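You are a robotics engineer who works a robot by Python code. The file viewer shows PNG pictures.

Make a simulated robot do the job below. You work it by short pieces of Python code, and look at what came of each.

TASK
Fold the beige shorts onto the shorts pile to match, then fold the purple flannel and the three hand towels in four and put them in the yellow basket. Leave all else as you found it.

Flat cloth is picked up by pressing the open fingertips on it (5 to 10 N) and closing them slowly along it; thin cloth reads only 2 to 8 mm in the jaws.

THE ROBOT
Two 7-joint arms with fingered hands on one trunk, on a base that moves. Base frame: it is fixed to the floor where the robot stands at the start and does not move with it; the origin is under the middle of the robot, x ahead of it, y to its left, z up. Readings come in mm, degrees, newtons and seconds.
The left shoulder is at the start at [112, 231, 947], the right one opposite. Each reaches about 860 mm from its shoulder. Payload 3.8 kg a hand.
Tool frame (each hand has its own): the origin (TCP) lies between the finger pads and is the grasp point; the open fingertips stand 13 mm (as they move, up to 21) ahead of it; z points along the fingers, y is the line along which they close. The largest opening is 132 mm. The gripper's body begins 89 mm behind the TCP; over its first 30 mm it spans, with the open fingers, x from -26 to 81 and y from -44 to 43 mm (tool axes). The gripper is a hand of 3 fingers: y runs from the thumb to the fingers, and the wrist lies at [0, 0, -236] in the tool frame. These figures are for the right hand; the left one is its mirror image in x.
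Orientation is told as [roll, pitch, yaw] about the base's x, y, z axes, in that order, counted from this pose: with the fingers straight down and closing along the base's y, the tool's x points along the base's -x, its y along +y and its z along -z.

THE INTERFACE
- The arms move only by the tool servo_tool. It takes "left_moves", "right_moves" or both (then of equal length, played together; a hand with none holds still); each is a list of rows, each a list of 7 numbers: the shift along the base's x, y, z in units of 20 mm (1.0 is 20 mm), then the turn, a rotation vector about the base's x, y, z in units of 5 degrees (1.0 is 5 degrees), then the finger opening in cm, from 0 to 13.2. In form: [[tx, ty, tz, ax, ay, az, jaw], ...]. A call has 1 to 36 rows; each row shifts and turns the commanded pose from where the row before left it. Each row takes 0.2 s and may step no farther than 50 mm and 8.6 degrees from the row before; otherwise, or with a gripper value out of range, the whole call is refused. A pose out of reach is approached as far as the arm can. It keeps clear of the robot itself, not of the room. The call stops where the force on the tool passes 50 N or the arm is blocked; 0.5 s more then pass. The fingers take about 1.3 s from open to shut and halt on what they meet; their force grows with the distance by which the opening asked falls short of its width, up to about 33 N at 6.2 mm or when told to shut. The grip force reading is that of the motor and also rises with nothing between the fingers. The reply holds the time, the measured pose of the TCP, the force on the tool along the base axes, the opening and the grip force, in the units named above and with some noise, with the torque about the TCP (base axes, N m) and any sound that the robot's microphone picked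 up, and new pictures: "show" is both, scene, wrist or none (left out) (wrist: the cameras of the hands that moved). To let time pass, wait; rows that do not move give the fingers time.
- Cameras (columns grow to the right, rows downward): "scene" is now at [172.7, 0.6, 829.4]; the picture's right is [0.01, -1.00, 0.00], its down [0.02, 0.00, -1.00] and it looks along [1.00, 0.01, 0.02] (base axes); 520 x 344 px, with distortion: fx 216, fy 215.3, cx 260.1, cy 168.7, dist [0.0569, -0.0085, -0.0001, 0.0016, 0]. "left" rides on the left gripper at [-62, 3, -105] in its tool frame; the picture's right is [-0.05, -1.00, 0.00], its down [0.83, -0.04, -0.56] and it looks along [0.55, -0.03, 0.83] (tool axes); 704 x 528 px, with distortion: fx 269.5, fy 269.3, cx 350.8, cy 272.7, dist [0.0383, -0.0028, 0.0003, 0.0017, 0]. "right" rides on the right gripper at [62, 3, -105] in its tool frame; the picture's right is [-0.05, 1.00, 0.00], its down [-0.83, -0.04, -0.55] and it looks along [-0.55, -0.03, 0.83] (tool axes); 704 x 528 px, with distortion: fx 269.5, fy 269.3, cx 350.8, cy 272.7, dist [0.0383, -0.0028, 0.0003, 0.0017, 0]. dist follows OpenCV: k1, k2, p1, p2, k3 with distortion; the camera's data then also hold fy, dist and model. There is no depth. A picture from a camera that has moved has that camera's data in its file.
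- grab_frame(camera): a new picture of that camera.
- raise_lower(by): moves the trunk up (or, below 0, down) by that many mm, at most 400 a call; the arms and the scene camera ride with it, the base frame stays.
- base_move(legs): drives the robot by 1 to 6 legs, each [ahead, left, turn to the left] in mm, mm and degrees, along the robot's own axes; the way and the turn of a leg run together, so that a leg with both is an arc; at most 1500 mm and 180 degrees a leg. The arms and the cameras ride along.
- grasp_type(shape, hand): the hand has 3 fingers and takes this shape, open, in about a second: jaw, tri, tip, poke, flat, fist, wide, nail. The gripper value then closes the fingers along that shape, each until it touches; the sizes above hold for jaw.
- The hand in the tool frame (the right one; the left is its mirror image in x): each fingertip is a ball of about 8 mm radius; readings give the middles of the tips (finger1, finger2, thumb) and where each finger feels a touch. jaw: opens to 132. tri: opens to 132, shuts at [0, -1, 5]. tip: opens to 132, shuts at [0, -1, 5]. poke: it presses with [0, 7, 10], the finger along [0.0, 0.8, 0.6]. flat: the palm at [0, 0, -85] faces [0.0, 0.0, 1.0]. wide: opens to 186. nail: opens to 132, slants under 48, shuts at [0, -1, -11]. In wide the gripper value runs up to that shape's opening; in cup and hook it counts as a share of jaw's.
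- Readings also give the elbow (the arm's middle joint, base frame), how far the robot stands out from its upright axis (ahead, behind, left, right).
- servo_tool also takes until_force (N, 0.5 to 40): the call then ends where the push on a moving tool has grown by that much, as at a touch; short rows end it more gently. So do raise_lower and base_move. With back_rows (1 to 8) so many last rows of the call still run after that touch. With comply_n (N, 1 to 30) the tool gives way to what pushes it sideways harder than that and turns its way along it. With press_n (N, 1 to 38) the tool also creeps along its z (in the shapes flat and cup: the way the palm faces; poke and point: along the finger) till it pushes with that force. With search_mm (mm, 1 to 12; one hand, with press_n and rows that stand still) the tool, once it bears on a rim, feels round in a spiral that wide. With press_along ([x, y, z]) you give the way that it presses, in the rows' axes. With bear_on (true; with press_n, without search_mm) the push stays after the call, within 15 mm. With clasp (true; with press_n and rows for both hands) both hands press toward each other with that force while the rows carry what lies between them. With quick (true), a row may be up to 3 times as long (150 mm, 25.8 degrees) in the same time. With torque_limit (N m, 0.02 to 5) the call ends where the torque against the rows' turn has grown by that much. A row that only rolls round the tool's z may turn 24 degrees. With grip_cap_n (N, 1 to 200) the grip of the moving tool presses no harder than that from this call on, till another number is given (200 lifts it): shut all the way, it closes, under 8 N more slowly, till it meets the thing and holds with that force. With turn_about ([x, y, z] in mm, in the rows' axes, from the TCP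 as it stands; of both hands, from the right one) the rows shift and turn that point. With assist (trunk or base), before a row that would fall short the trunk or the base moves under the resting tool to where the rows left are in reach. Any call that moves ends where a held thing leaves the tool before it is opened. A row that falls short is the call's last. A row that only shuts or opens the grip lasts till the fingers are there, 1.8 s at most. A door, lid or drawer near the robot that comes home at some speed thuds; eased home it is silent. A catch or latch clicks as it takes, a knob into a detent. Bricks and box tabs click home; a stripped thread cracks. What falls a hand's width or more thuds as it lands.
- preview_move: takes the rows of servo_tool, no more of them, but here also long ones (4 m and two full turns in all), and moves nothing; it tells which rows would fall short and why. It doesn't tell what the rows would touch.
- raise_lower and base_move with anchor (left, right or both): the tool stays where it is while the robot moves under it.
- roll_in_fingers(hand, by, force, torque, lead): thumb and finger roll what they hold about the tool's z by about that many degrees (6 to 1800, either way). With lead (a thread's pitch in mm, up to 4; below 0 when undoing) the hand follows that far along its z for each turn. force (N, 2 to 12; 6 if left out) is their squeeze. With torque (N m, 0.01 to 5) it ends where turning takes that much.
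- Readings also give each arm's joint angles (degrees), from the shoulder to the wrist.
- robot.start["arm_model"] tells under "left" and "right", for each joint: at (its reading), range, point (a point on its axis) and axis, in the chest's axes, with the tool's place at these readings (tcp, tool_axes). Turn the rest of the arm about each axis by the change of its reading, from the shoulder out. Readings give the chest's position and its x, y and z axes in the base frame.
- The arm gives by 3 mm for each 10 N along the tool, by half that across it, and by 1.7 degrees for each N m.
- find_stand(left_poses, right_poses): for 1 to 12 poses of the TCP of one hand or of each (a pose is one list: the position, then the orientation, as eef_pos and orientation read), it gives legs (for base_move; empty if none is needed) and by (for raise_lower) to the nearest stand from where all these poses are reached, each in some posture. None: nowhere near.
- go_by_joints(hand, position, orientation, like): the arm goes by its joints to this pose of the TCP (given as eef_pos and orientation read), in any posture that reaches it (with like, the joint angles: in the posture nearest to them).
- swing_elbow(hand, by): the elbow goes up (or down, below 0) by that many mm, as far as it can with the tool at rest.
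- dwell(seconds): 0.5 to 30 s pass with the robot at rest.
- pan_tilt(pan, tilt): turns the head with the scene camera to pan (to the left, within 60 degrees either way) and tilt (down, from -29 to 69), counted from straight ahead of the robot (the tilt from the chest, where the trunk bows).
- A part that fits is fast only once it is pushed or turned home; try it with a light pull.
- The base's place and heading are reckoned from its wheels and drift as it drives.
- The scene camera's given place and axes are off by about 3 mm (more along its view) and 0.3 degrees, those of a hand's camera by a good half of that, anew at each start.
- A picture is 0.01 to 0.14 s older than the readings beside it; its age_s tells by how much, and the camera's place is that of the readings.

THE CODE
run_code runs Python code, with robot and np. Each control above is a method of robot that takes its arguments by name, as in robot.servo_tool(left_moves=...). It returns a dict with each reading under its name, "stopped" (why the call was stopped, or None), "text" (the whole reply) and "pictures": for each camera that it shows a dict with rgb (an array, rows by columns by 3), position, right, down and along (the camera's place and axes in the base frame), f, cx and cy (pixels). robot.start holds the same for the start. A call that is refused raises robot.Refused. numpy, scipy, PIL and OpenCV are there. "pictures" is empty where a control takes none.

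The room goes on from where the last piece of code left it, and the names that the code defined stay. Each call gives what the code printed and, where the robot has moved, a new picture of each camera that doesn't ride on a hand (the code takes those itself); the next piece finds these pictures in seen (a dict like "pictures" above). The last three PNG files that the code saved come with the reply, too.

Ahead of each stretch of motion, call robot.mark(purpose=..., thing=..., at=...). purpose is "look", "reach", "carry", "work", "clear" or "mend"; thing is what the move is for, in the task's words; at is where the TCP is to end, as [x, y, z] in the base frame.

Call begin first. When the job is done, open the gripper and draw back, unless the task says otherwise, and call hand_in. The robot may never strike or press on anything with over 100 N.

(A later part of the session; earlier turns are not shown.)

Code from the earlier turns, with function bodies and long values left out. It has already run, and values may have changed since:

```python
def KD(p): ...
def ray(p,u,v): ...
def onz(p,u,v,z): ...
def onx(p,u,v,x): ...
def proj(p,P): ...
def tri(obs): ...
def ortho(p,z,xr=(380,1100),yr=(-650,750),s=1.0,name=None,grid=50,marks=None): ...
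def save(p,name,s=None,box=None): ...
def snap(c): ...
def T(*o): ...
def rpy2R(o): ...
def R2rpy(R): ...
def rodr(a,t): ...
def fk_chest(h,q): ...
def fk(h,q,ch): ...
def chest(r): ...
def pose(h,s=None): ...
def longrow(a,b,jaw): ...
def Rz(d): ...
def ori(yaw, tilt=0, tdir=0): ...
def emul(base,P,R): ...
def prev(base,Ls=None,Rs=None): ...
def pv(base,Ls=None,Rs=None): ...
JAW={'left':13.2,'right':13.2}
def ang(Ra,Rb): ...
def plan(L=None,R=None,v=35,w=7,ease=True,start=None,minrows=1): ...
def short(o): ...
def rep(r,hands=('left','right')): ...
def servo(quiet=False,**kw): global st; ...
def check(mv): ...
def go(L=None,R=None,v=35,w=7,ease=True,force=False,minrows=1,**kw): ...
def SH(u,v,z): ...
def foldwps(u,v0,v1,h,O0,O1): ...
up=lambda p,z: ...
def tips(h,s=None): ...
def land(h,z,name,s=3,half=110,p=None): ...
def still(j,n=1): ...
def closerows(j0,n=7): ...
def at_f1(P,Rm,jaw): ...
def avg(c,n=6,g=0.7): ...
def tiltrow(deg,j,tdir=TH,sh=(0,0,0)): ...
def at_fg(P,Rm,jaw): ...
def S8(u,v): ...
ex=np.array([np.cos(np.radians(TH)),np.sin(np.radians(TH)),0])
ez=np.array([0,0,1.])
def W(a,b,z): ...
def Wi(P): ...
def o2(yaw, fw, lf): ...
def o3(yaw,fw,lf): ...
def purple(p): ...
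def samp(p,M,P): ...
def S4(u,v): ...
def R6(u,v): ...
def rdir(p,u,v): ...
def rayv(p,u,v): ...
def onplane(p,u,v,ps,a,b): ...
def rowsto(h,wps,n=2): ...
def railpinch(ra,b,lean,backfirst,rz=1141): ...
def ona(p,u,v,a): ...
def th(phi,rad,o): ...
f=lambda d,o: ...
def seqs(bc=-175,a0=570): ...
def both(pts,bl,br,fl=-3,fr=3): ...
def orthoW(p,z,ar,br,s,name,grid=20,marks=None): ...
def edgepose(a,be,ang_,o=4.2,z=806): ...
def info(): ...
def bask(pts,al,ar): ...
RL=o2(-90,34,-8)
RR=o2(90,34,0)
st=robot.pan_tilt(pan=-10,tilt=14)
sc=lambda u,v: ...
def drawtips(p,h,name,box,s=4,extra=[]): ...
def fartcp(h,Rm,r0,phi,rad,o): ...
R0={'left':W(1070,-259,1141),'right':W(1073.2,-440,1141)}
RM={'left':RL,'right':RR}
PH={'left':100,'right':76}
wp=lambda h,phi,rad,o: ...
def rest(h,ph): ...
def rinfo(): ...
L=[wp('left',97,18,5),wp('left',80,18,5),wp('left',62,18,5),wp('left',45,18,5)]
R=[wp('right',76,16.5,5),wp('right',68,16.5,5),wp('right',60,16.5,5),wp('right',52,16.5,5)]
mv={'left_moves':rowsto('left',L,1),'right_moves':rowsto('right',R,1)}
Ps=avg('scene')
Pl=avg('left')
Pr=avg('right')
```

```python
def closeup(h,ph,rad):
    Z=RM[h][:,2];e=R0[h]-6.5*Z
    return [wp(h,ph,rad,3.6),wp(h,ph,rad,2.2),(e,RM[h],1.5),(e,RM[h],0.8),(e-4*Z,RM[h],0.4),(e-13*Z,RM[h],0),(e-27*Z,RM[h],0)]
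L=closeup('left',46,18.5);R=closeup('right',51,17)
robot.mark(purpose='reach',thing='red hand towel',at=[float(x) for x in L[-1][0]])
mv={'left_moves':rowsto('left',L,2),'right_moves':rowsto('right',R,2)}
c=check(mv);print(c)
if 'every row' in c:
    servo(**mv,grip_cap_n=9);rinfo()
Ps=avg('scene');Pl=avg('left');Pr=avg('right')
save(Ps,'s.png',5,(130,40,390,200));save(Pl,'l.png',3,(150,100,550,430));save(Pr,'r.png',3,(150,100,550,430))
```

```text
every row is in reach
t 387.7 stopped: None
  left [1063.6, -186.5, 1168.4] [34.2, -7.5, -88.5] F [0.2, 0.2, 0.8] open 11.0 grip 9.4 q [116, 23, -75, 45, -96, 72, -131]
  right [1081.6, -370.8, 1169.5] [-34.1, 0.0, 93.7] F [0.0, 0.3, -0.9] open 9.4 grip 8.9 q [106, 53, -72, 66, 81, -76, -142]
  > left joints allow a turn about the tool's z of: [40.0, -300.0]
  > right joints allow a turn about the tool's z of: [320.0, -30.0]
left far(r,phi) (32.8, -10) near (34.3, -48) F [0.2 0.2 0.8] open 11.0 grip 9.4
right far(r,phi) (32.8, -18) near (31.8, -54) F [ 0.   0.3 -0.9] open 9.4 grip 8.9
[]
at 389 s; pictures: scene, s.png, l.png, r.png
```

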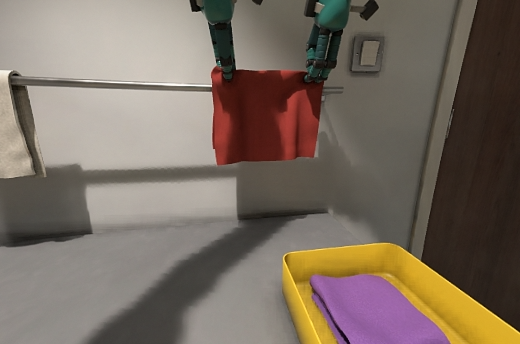

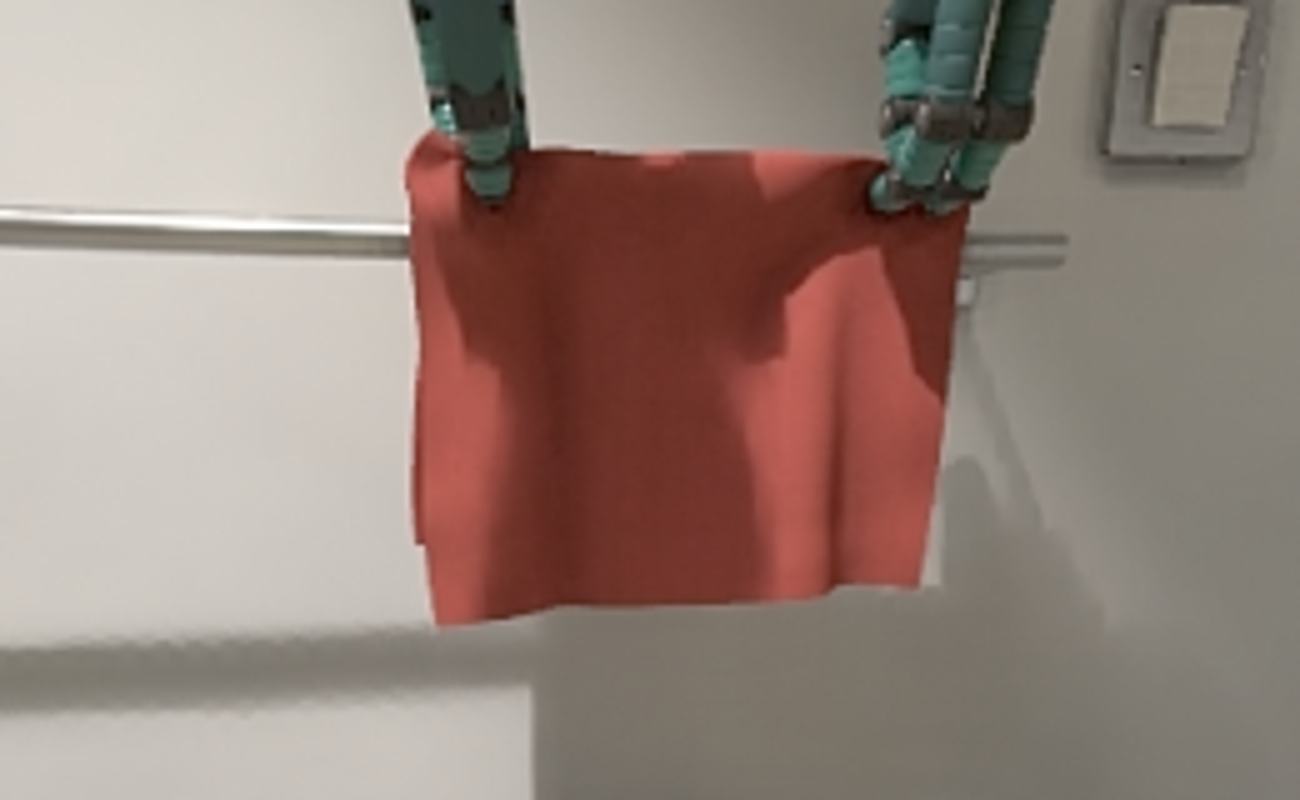

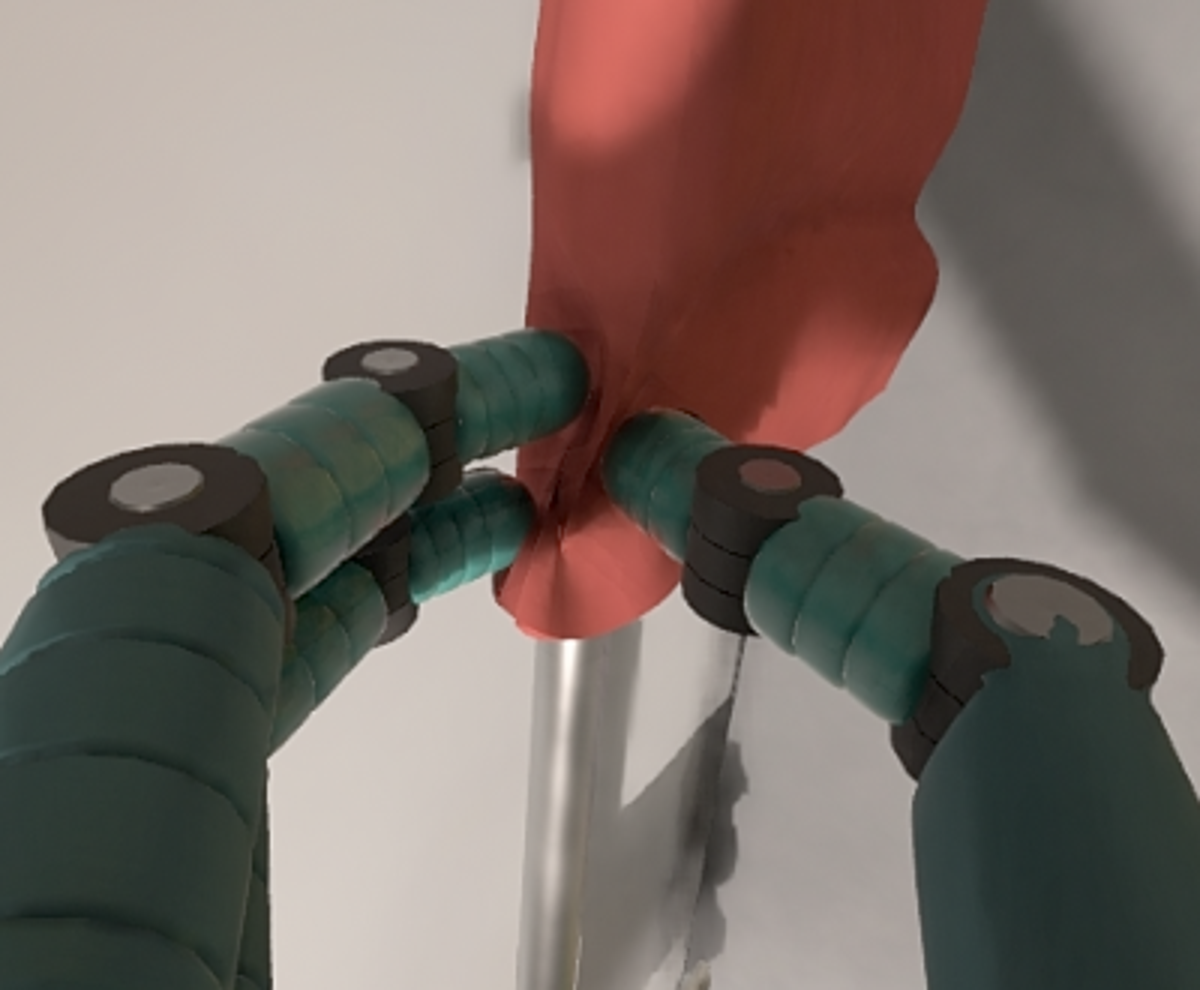

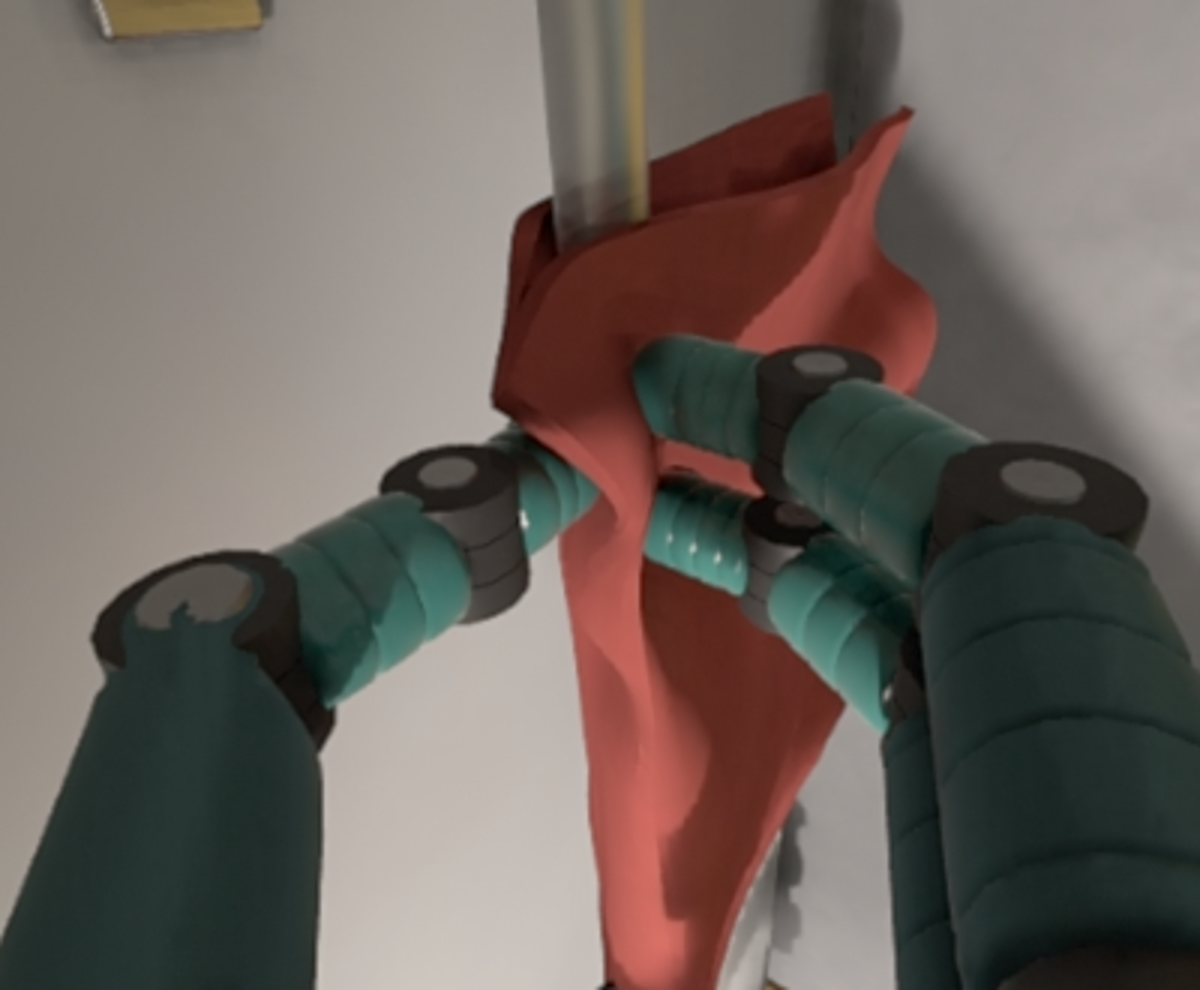

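```python
def both2(pts,hs=95,fl=-3,fr=0):
    return [(W(a,bc+hs,z),o2(-90,f,fl),0) for a,bc,z,f in pts],[(W(a,bc-hs,z),o2(90,f,fr),0) for a,bc,z,f in pts]
print(Wi(pose('left')[0]),Wi(pose('right')[0]))
pts=[(1033,-347,1188,36),(985,-345,1190,38),(925,-330,1150,34),(897,-280,1090,28),(912,-200,1045,25),(930,-155,1012,24)]
L,R=both2(pts)
lay=[(926,-155,976,25),(892,-155,960,28),(848,-155,928,31),(801,-155,880,34),(761,-155,832,37),(738,-155,808,38)]
L2,R2=both2(lay)
print(check(plan(L+L2,R+R2,v=28)))
```

```text
[1049.3 -254.7 1168.4] [1055.4 -439.8 1169.5]
left hand would fall short: row 26, 27 (row 26: joint 5 at its end (1 is at the shoulder); short by 5.0 mm and 0.0 degrees; another posture of the arm reaches the last pose; with assist the robot looks for a place from which the rows are in reach)
at 389 s; pictures: scene
```

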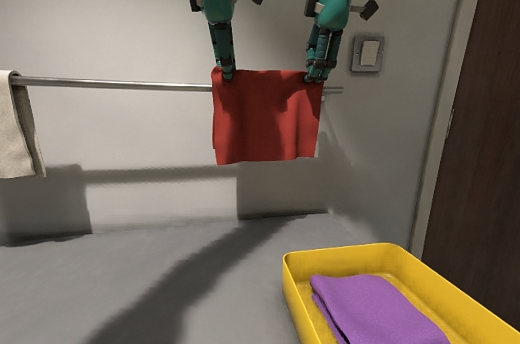

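```python
for bc,fl,da,fe in [(-155,-8,0,38),(-155,-12,0,38),(-155,-3,12,38),(-165,-3,0,38),(-155,-3,0,33),(-160,-6,8,36)]:
    pts=[(1033,-347,1188,36),(985,-345,1190,38),(925,-330,1150,34),(897,-280,1090,28),(912,-200,1045,25),(930+da,bc,1012,24)]
    lay=[(926+da,bc,976,25),(892+da,bc,960,28),(848+da,bc,928,31),(801+da,bc,880,min(fe,34)),(761+da,bc,832,min(fe,37)),(738+da,bc,808,fe)]
    L,R=both2(pts,fl=fl);L2,R2=both2(lay,fl=fl)
    print(bc,fl,da,fe,check(plan(L+L2,R+R2,v=28))[:160])
```

```text
-155 -8 0 38 left hand would fall short: row 26, 27 (row 26: joint 5 at its end (1 is at the shoulder); short by 14.0 mm and 0.0 degrees; another posture of the arm reaches 
-155 -12 0 38 left hand would fall short: row 26, 27 (row 26: joint 5 at its end (1 is at the shoulder); short by 5.0 mm and 0.0 degrees; another posture of the arm reaches t
-155 -3 12 38 left hand would fall short: row 27 (row 27: joint 5 at its end (1 is at the shoulder); short by 8.0 mm and 1.0 degrees; another posture of the arm reaches the l
-165 -3 0 38 left hand would fall short: row 26 (row 26: joint 5 at its end (1 is at the shoulder); short by 9.0 mm and 1.0 degrees; another posture of the arm reaches the l
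-155 -3 0 33 every row is in reach
-160 -6 8 36 every row is in reach
at 389 s; pictures: scene
```

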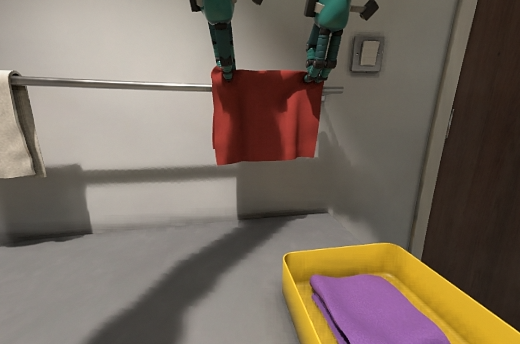

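```python
bc,da,fe=-157,6,33
pts=[(1033,-347,1188,36),(985,-345,1190,38),(925,-330,1150,34),(897,-280,1090,28),(912,-200,1045,25),(930+da,bc,1012,24)]
L,R=both2(pts)
robot.mark(purpose='carry',thing='red hand towel',at=[float(x) for x in L[-1][0]])
go(L,R,v=26,grip_cap_n=13)
st=robot.pan_tilt(pan=4,tilt=30)
Ps=avg('scene');Pl=avg('left');Pr=avg('right')
save(Ps,'s.png',4,(110,20,410,290));save(Pl,'l.png',2);save(Pr,'r.png',2)
```

```text
t 392.5 stopped: None
  left [936.3, -1.3, 1012.1] [24.0, -2.9, -86.9] F [0.1, -0.4, -0.2] open 8.6 grip 13.0 q [98, 60, -81, 98, -100, 70, -117]
  right [948.9, -190.5, 1011.3] [-23.5, -0.1, 93.6] F [-0.4, 1.0, -0.6] open 7.5 grip 13.1 q [102, 38, -79, 86, 76, -79, -107]
  > left joints allow a turn about the tool's z of: [50.0, -290.0]
  > right joints allow a turn about the tool's z of: [310.0, -60.0]
at 397 s; pictures: scene, s.png, l.png, r.png
```

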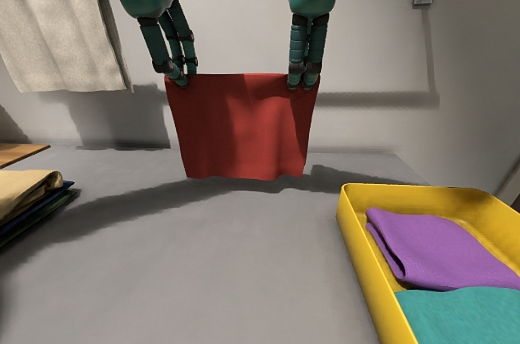

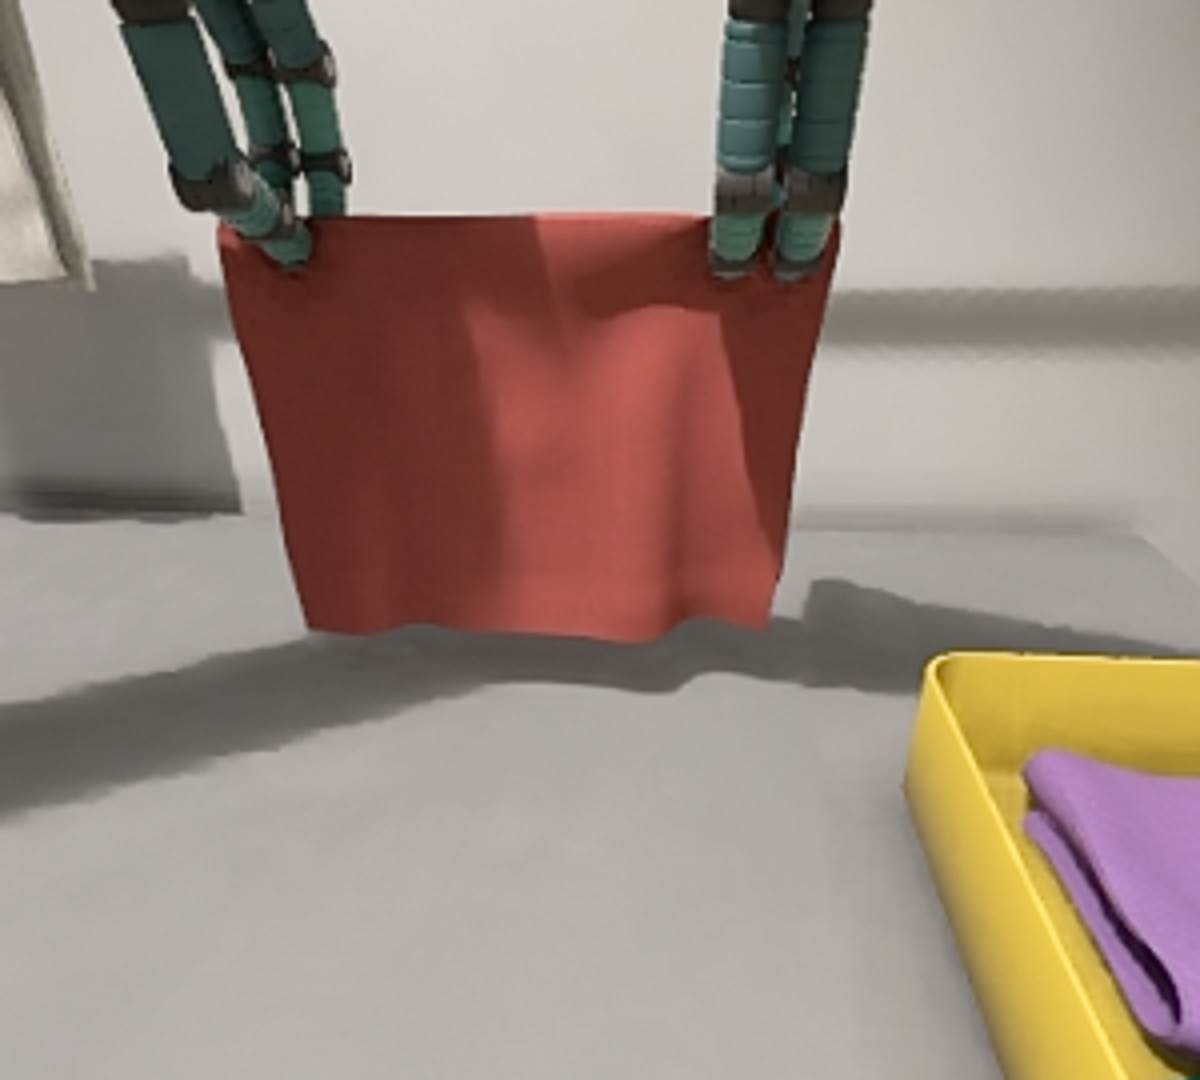

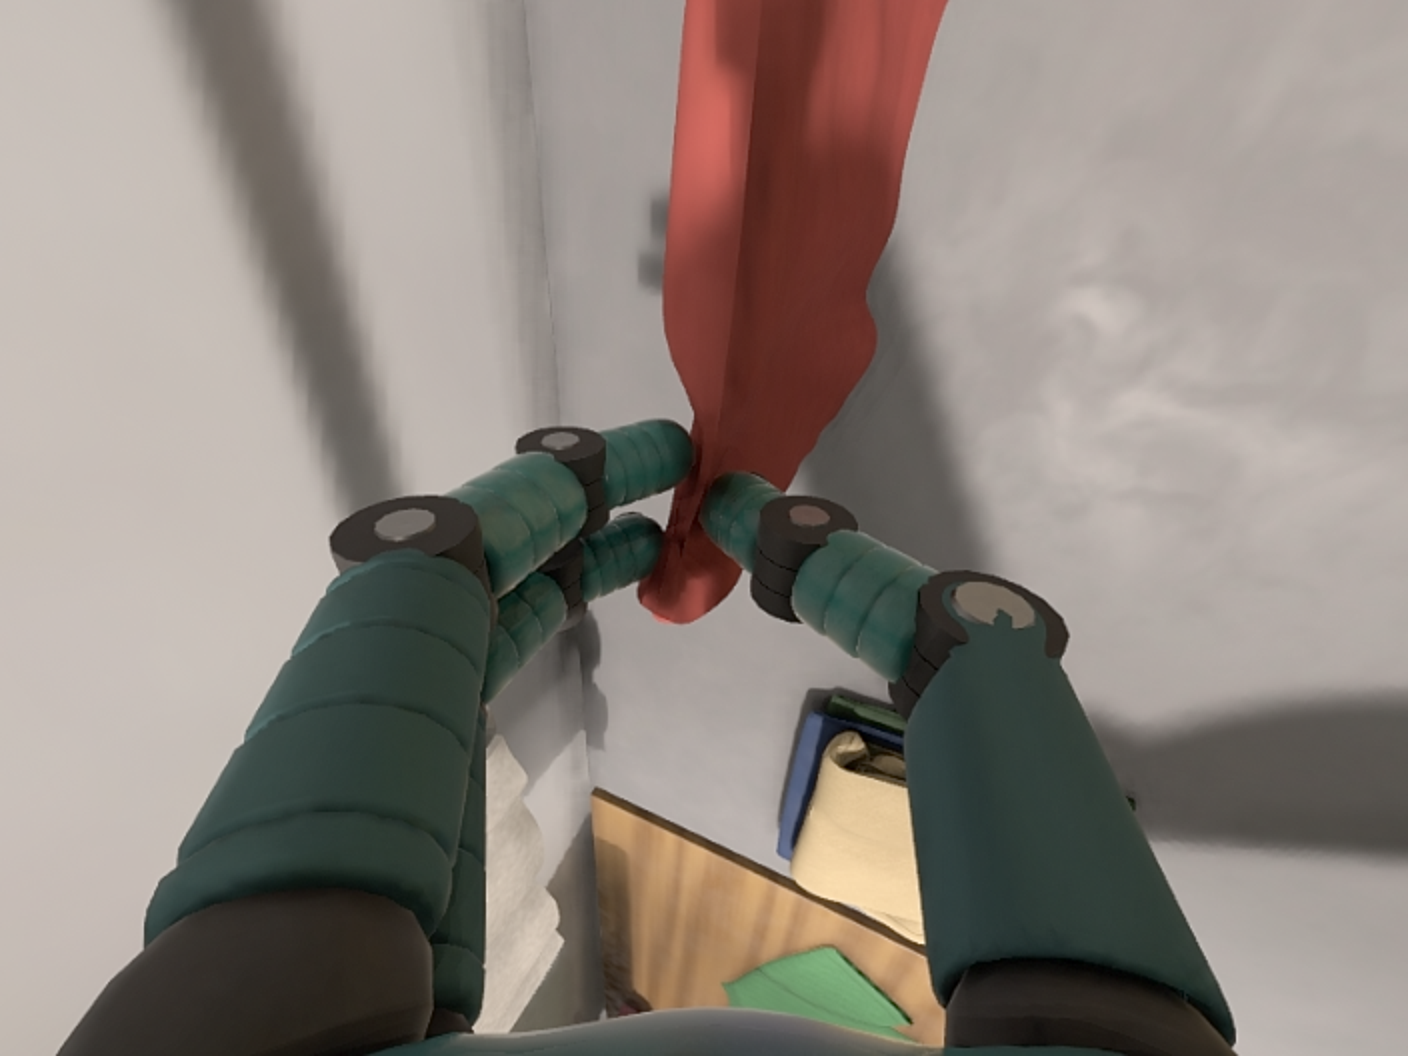

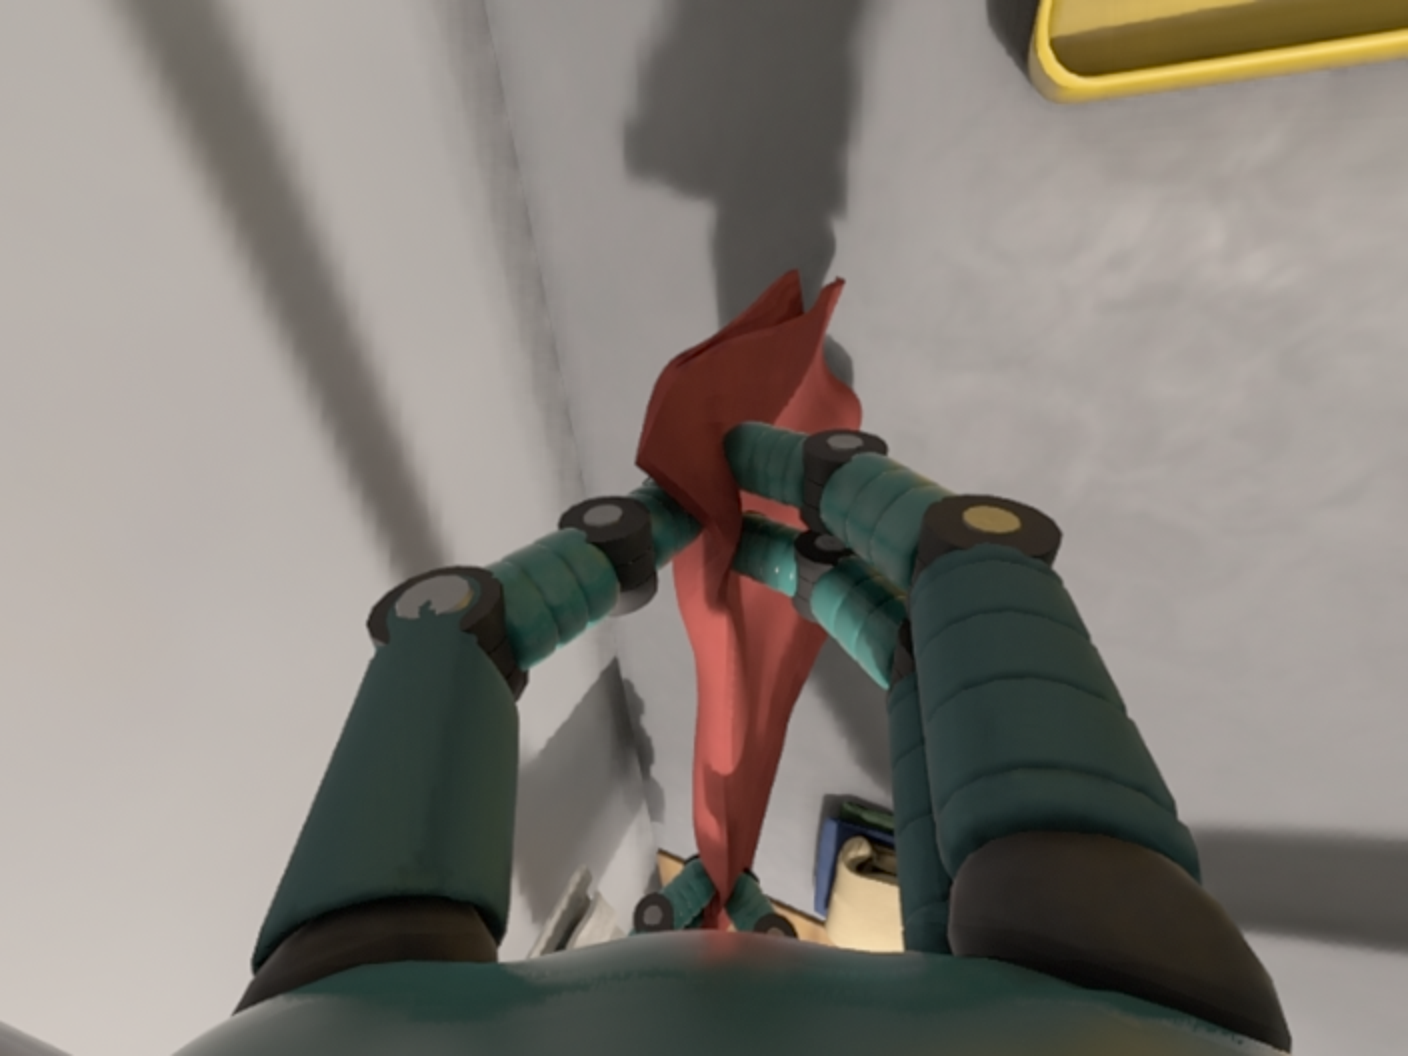

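```python
sc=lambda u,v:(110+u/4,20+v/4)
X,e=tri([(Ps,*sc(768,630)),(Pr,843/2,279/2)]);print('front right',Wi(X),e)
for a in (X@ex+8,X@ex+16): print('back right',ona(Pr,797/2,270/2,a))
for u,v in [(308,629),(370,635),(420,624),(520,634),(640,643),(700,618),(768,630)]: print(u,v,ona(Ps,*sc(u,v),938))
print('rim',Wi(onz(Pr,1075/2,100/2,854)),Wi(onz(Pr,1400/2,58/2,854)),Wi(onz(Ps,*sc(922,680),854)),Wi(onz(Ps,*sc(1100,1050),854)))
```

```text
front right [ 944.8 -274.1  822.4] [1.  2.5]
back right [ 952.8 -283.1  877.2]
back right [ 960.8 -279.3  847.6]
308 629 [938.  -35.1 815.3]
370 635 [938. -68. 813.]
420 624 [938.  -95.6 821.1]
520 634 [ 938.  -148.1  817.4]
640 643 [ 938.  -210.6  814.9]
700 618 [ 938.  -240.6  831.5]
768 630 [ 938.  -275.   825.9]
rim [ 872.5 -326.1  854. ] [ 801.9 -325.9  854. ] [ 859.3 -326.3  854. ] [ 704.2 -330.1  854. ]
at 397 s; pictures: none, as the robot has not moved
```

```python
lay=[(932,bc,984,25),(898,bc,968,28),(854,bc,934,31),(807,bc,884,33),(767,bc,834,33),(744,bc,808,33)]
L2,R2=both2(lay)
robot.mark(purpose='work',thing='red hand towel',at=[float(x) for x in L2[-1][0]])
go(L2,R2,v=22)
Ps=avg('scene');Pl=avg('left');Pr=avg('right')
save(Ps,'s.png',2.6);save(Pl,'l.png',2);save(Pr,'r.png',2)
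```

```text
t 400.6 stopped: None
  left [746.4, -14.9, 807.9] [32.6, -2.8, -87.3] F [-0.3, -1.2, -0.1] open 8.6 grip 12.5 q [71, 59, -96, 135, -158, 75, -72]
  right [758.3, -203.9, 806.7] [-32.8, -0.1, 93.5] F [-0.1, 1.2, 0.0] open 7.5 grip 12.7 q [82, 30, -99, 121, 34, -87, -61]
  > left joints allow a turn about the tool's z of: [140.0, -280.0]
  > right joints allow a turn about the tool's z of: [260.0, -180.0]
at 401 s; pictures: scene, s.png, l.png, r.png
```

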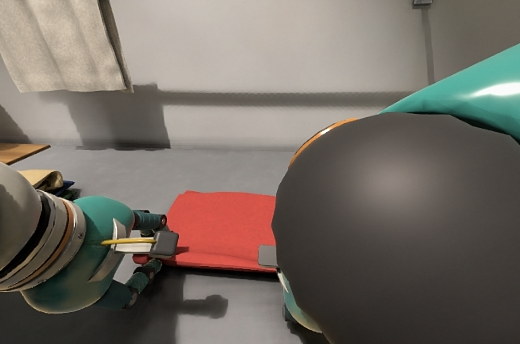

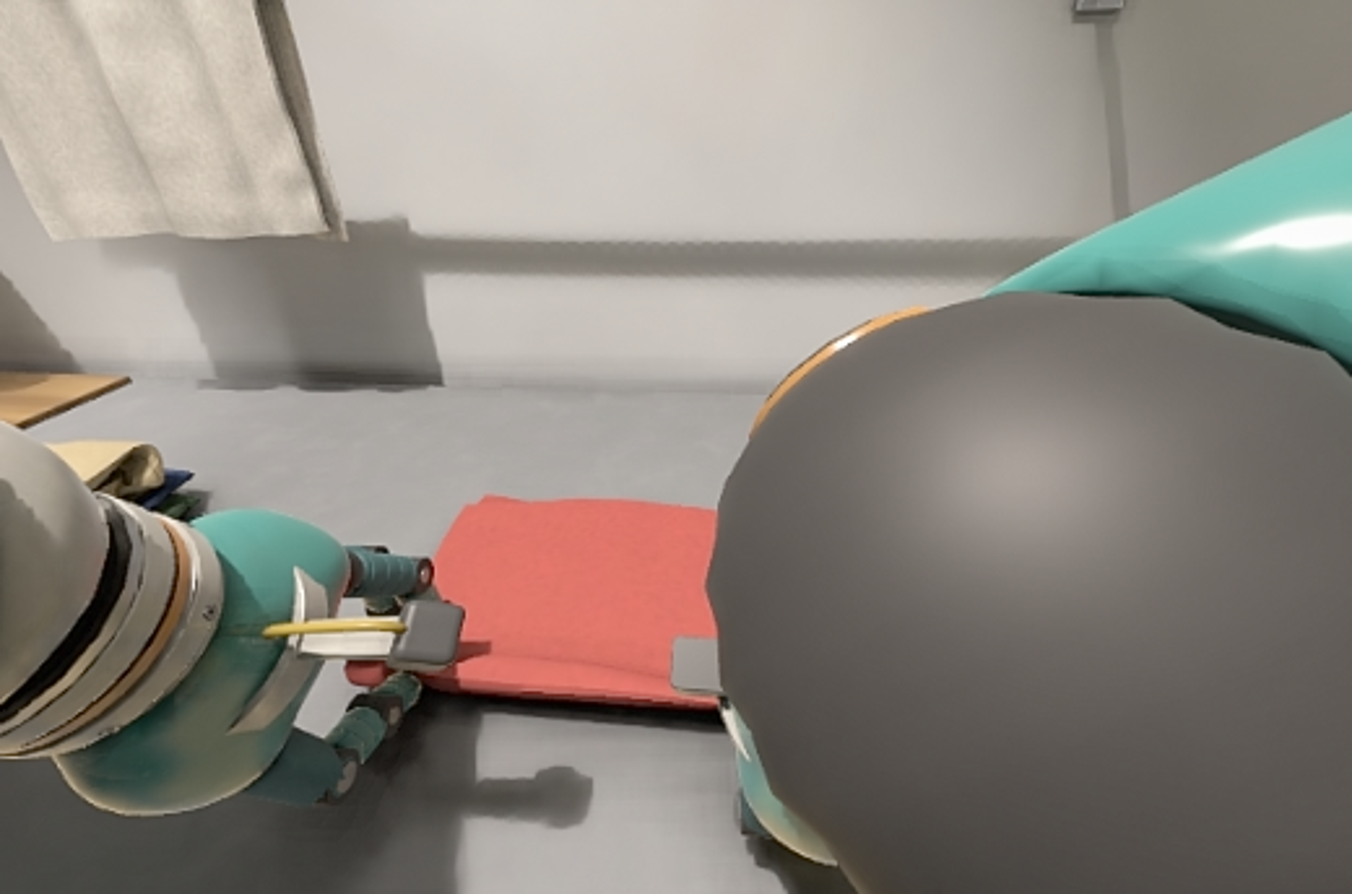

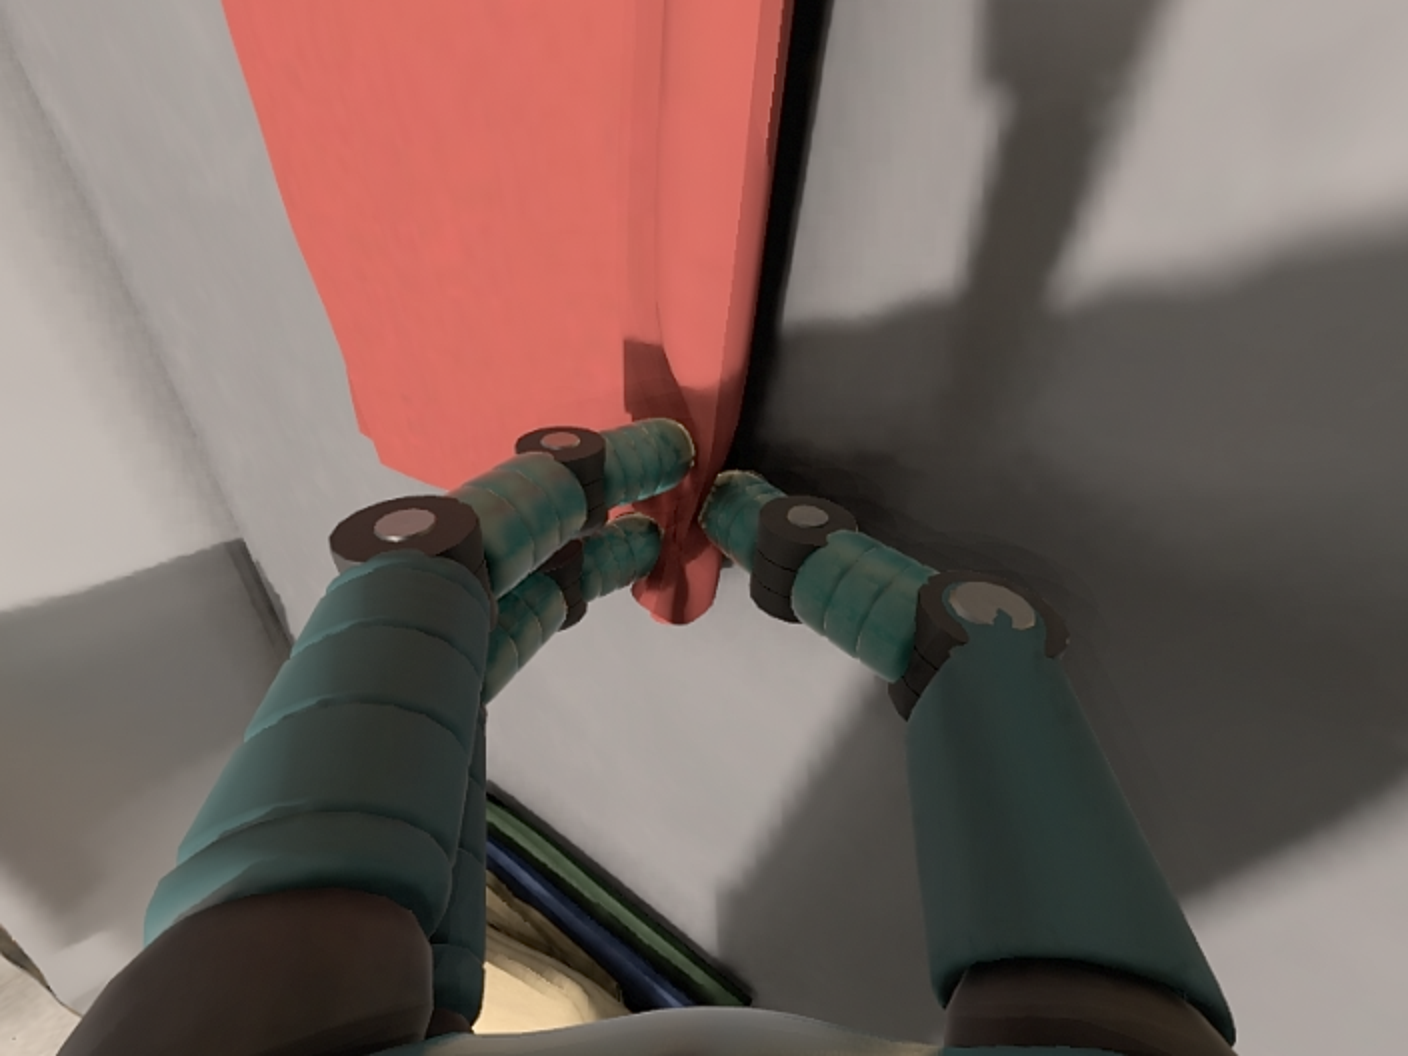

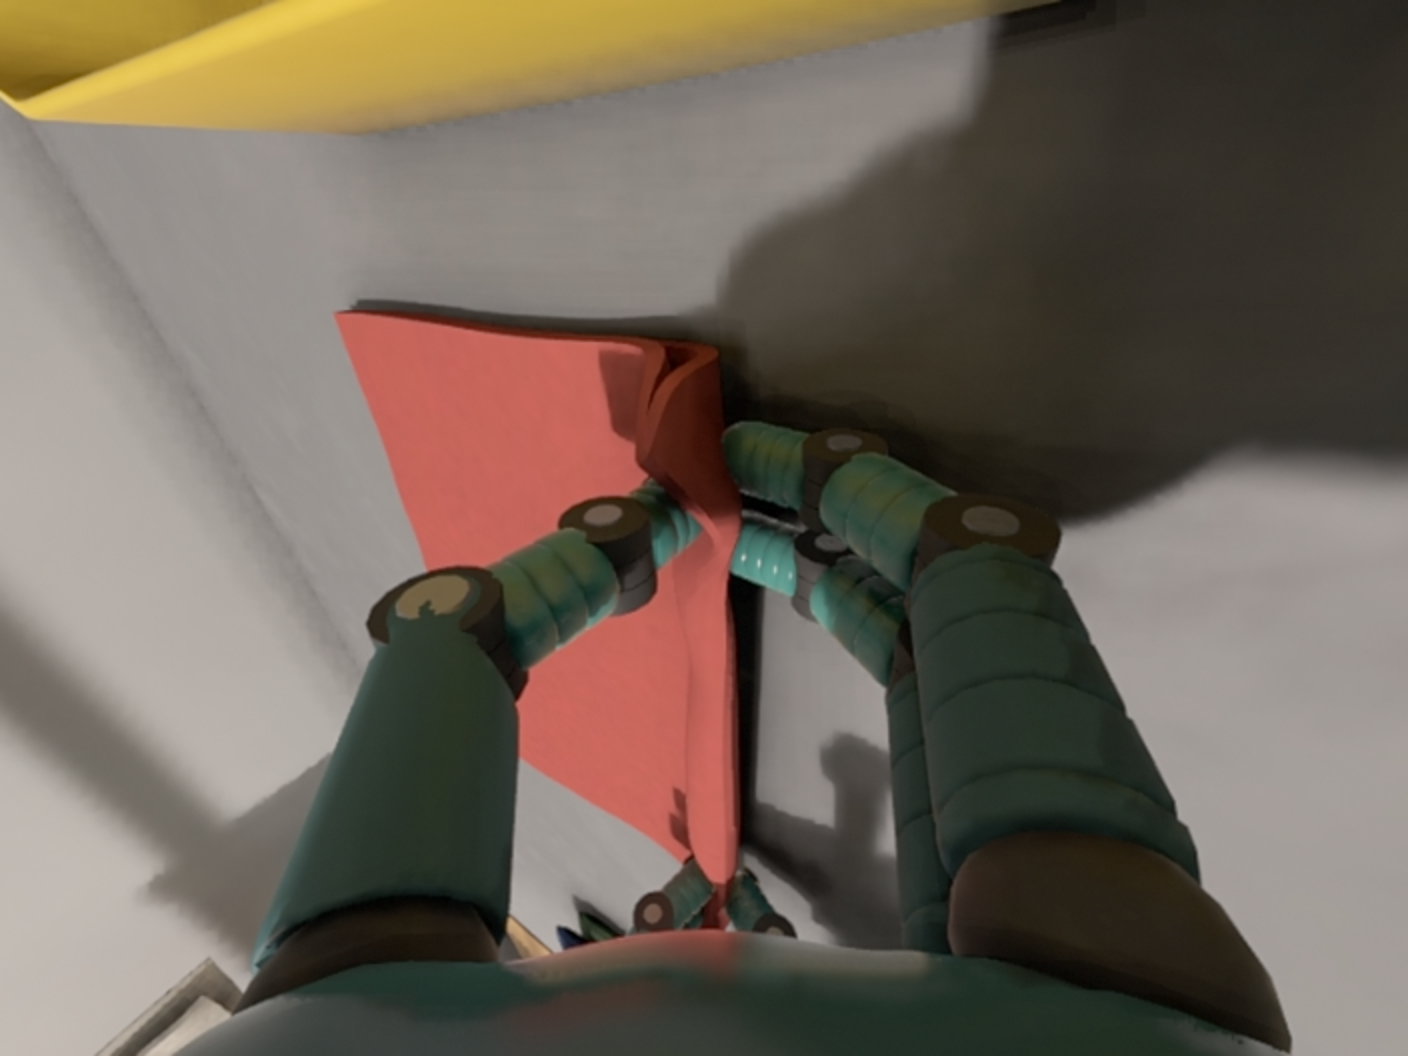

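```python
print('R hem corner',Wi(onz(Pr,336/2,314/2,788)),'R fold end',Wi(onz(Pr,715/2,350/2,792)))
print('L hem corners',Wi(onz(Pl,381/2,462/2,788)),Wi(onz(Pl,359/2,431/2,785)))
print('scene',Wi(onz(Ps,468/2.6,503/2.6,788)),Wi(onz(Ps,486/2.6,495/2.6,785)),Wi(onz(Ps,432/2.6,560/2.6,788)))
for h in ('left','right'): print(Wi(pose(h)[0]),[Wi(t).tolist() for t in tips(h)])
```

```text
R hem corner [ 915.1 -280.7  788. ] R fold end [ 749.5 -284.4  792. ]
L hem corners [917.1 -19.9 788. ] [934.4 -28.6 785. ]
scene [916.5 -23.6 788. ] [932.2 -31.9 785. ] [849.9 -25.3 788. ]
[743.9 -63.  807.9] [[755.8, -75.3, 810.7], [760.4, -51.3, 813.4], [739.5, -63.2, 801.6]]
[ 743.6 -252.4  806.7] [[736.3, -264.6, 796.4], [735.7, -240.1, 797.0], [750.6, -251.9, 809.9]]
at 401 s; pictures: none, as the robot has not moved
```

```python
RLc,RRc=o2(-90,33,-3),o2(90,33,0)
L=[(W(743,-63,812),RLc,2.6),(W(725,-63,818),RLc,4.0),(W(735,-57,865),o2(-78,26,-3),4.0),(W(835,-35,890),o2(-38,12,-4),3.4),(W(892,-36,862),o2(0,0,-5),3.0)]
R=[(W(743,-252,811),RRc,2.6),(W(725,-252,817),RRc,4.0),(W(726,-243,865),o2(80,26,0),4.0),(W(735,-160,890),o2(42,14,-2),3.4),(W(753,-36,862),o2(0,0,-5),3.0)]
mv=plan(L,R,v=30);print(len(mv['left_moves']),check(mv))
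print(np.round(mv['left_moves'][:6],2))
```

```text
19 every row is in reach
[[-0.  -0.   0.  -0.  -0.   0.   0.7]
 [-0.  -0.   0.1 -0.  -0.1  0.   2.1]
 [-0.9 -0.1  0.4 -0.  -0.   0.   4. ]
 [ 0.1  0.1  1.1 -0.6  0.7  1.   4. ]
 [ 0.3  0.2  1.2 -0.6  0.7  1.   4. ]
 [ 0.5  0.2  0.4 -0.5  0.5  1.1  3.9]]
at 401 s; pictures: scene
```

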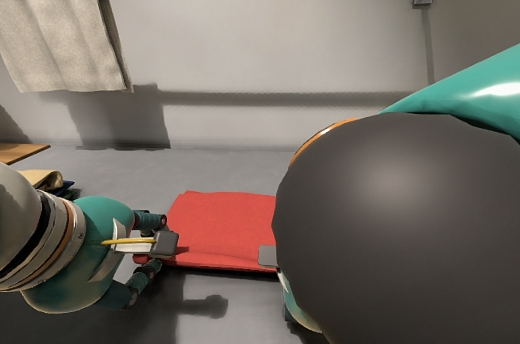

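```python
def relgo(L,R,k=2,v=30,w=7,n=2,**kw):
    mv={'left_moves':rowsto('left',L[:k],n),'right_moves':rowsto('right',R[:k],n)}
    J0=dict(JAW);JAW['left']=L[k-1][2];JAW['right']=R[k-1][2]
    m2=plan(L[k:],R[k:],v,w,start={'left':L[k-1][:2],'right':R[k-1][:2]});JAW.update(J0)
    for key in mv: mv[key]+=m2[key]
    c=check(mv)
    if 'every row is in reach' not in c: print(c);raise RuntimeError
    return servo(**mv,**kw)
robot.mark(purpose='reach',thing='red hand towel',at=[float(x) for x in L[-1][0]])
relgo(L,R)
Ps=avg('scene');Pl=avg('left');Pr=avg('right')
save(Ps,'s.png',2.6)
orthoW(Pl,787,(690,980),(-310,40),3,'l.png');orthoW(Pr,787,(690,980),(-310,40),3,'r.png')
```

```text
t 405.2 stopped: None
  left [892.8, 21.6, 862.1] [-4.6, 0.2, 3.8] F [0.4, 0.2, -1.2] open 31.2 grip 0.0 q [80, 51, -75, 81, -91, 77, -44]
  right [755.0, 13.7, 864.5] [-5.2, -0.1, 4.0] F [-0.2, -0.1, 1.4] open 30.5 grip 0.1 q [88, -9, -65, 54, 67, -96, -13]
  > left joints allow a turn about the tool's z of: [120.0, -210.0]
  > right joints allow a turn about the tool's z of: [190.0, -160.0]
at 405 s; pictures: scene, s.png, l.png, r.png
```

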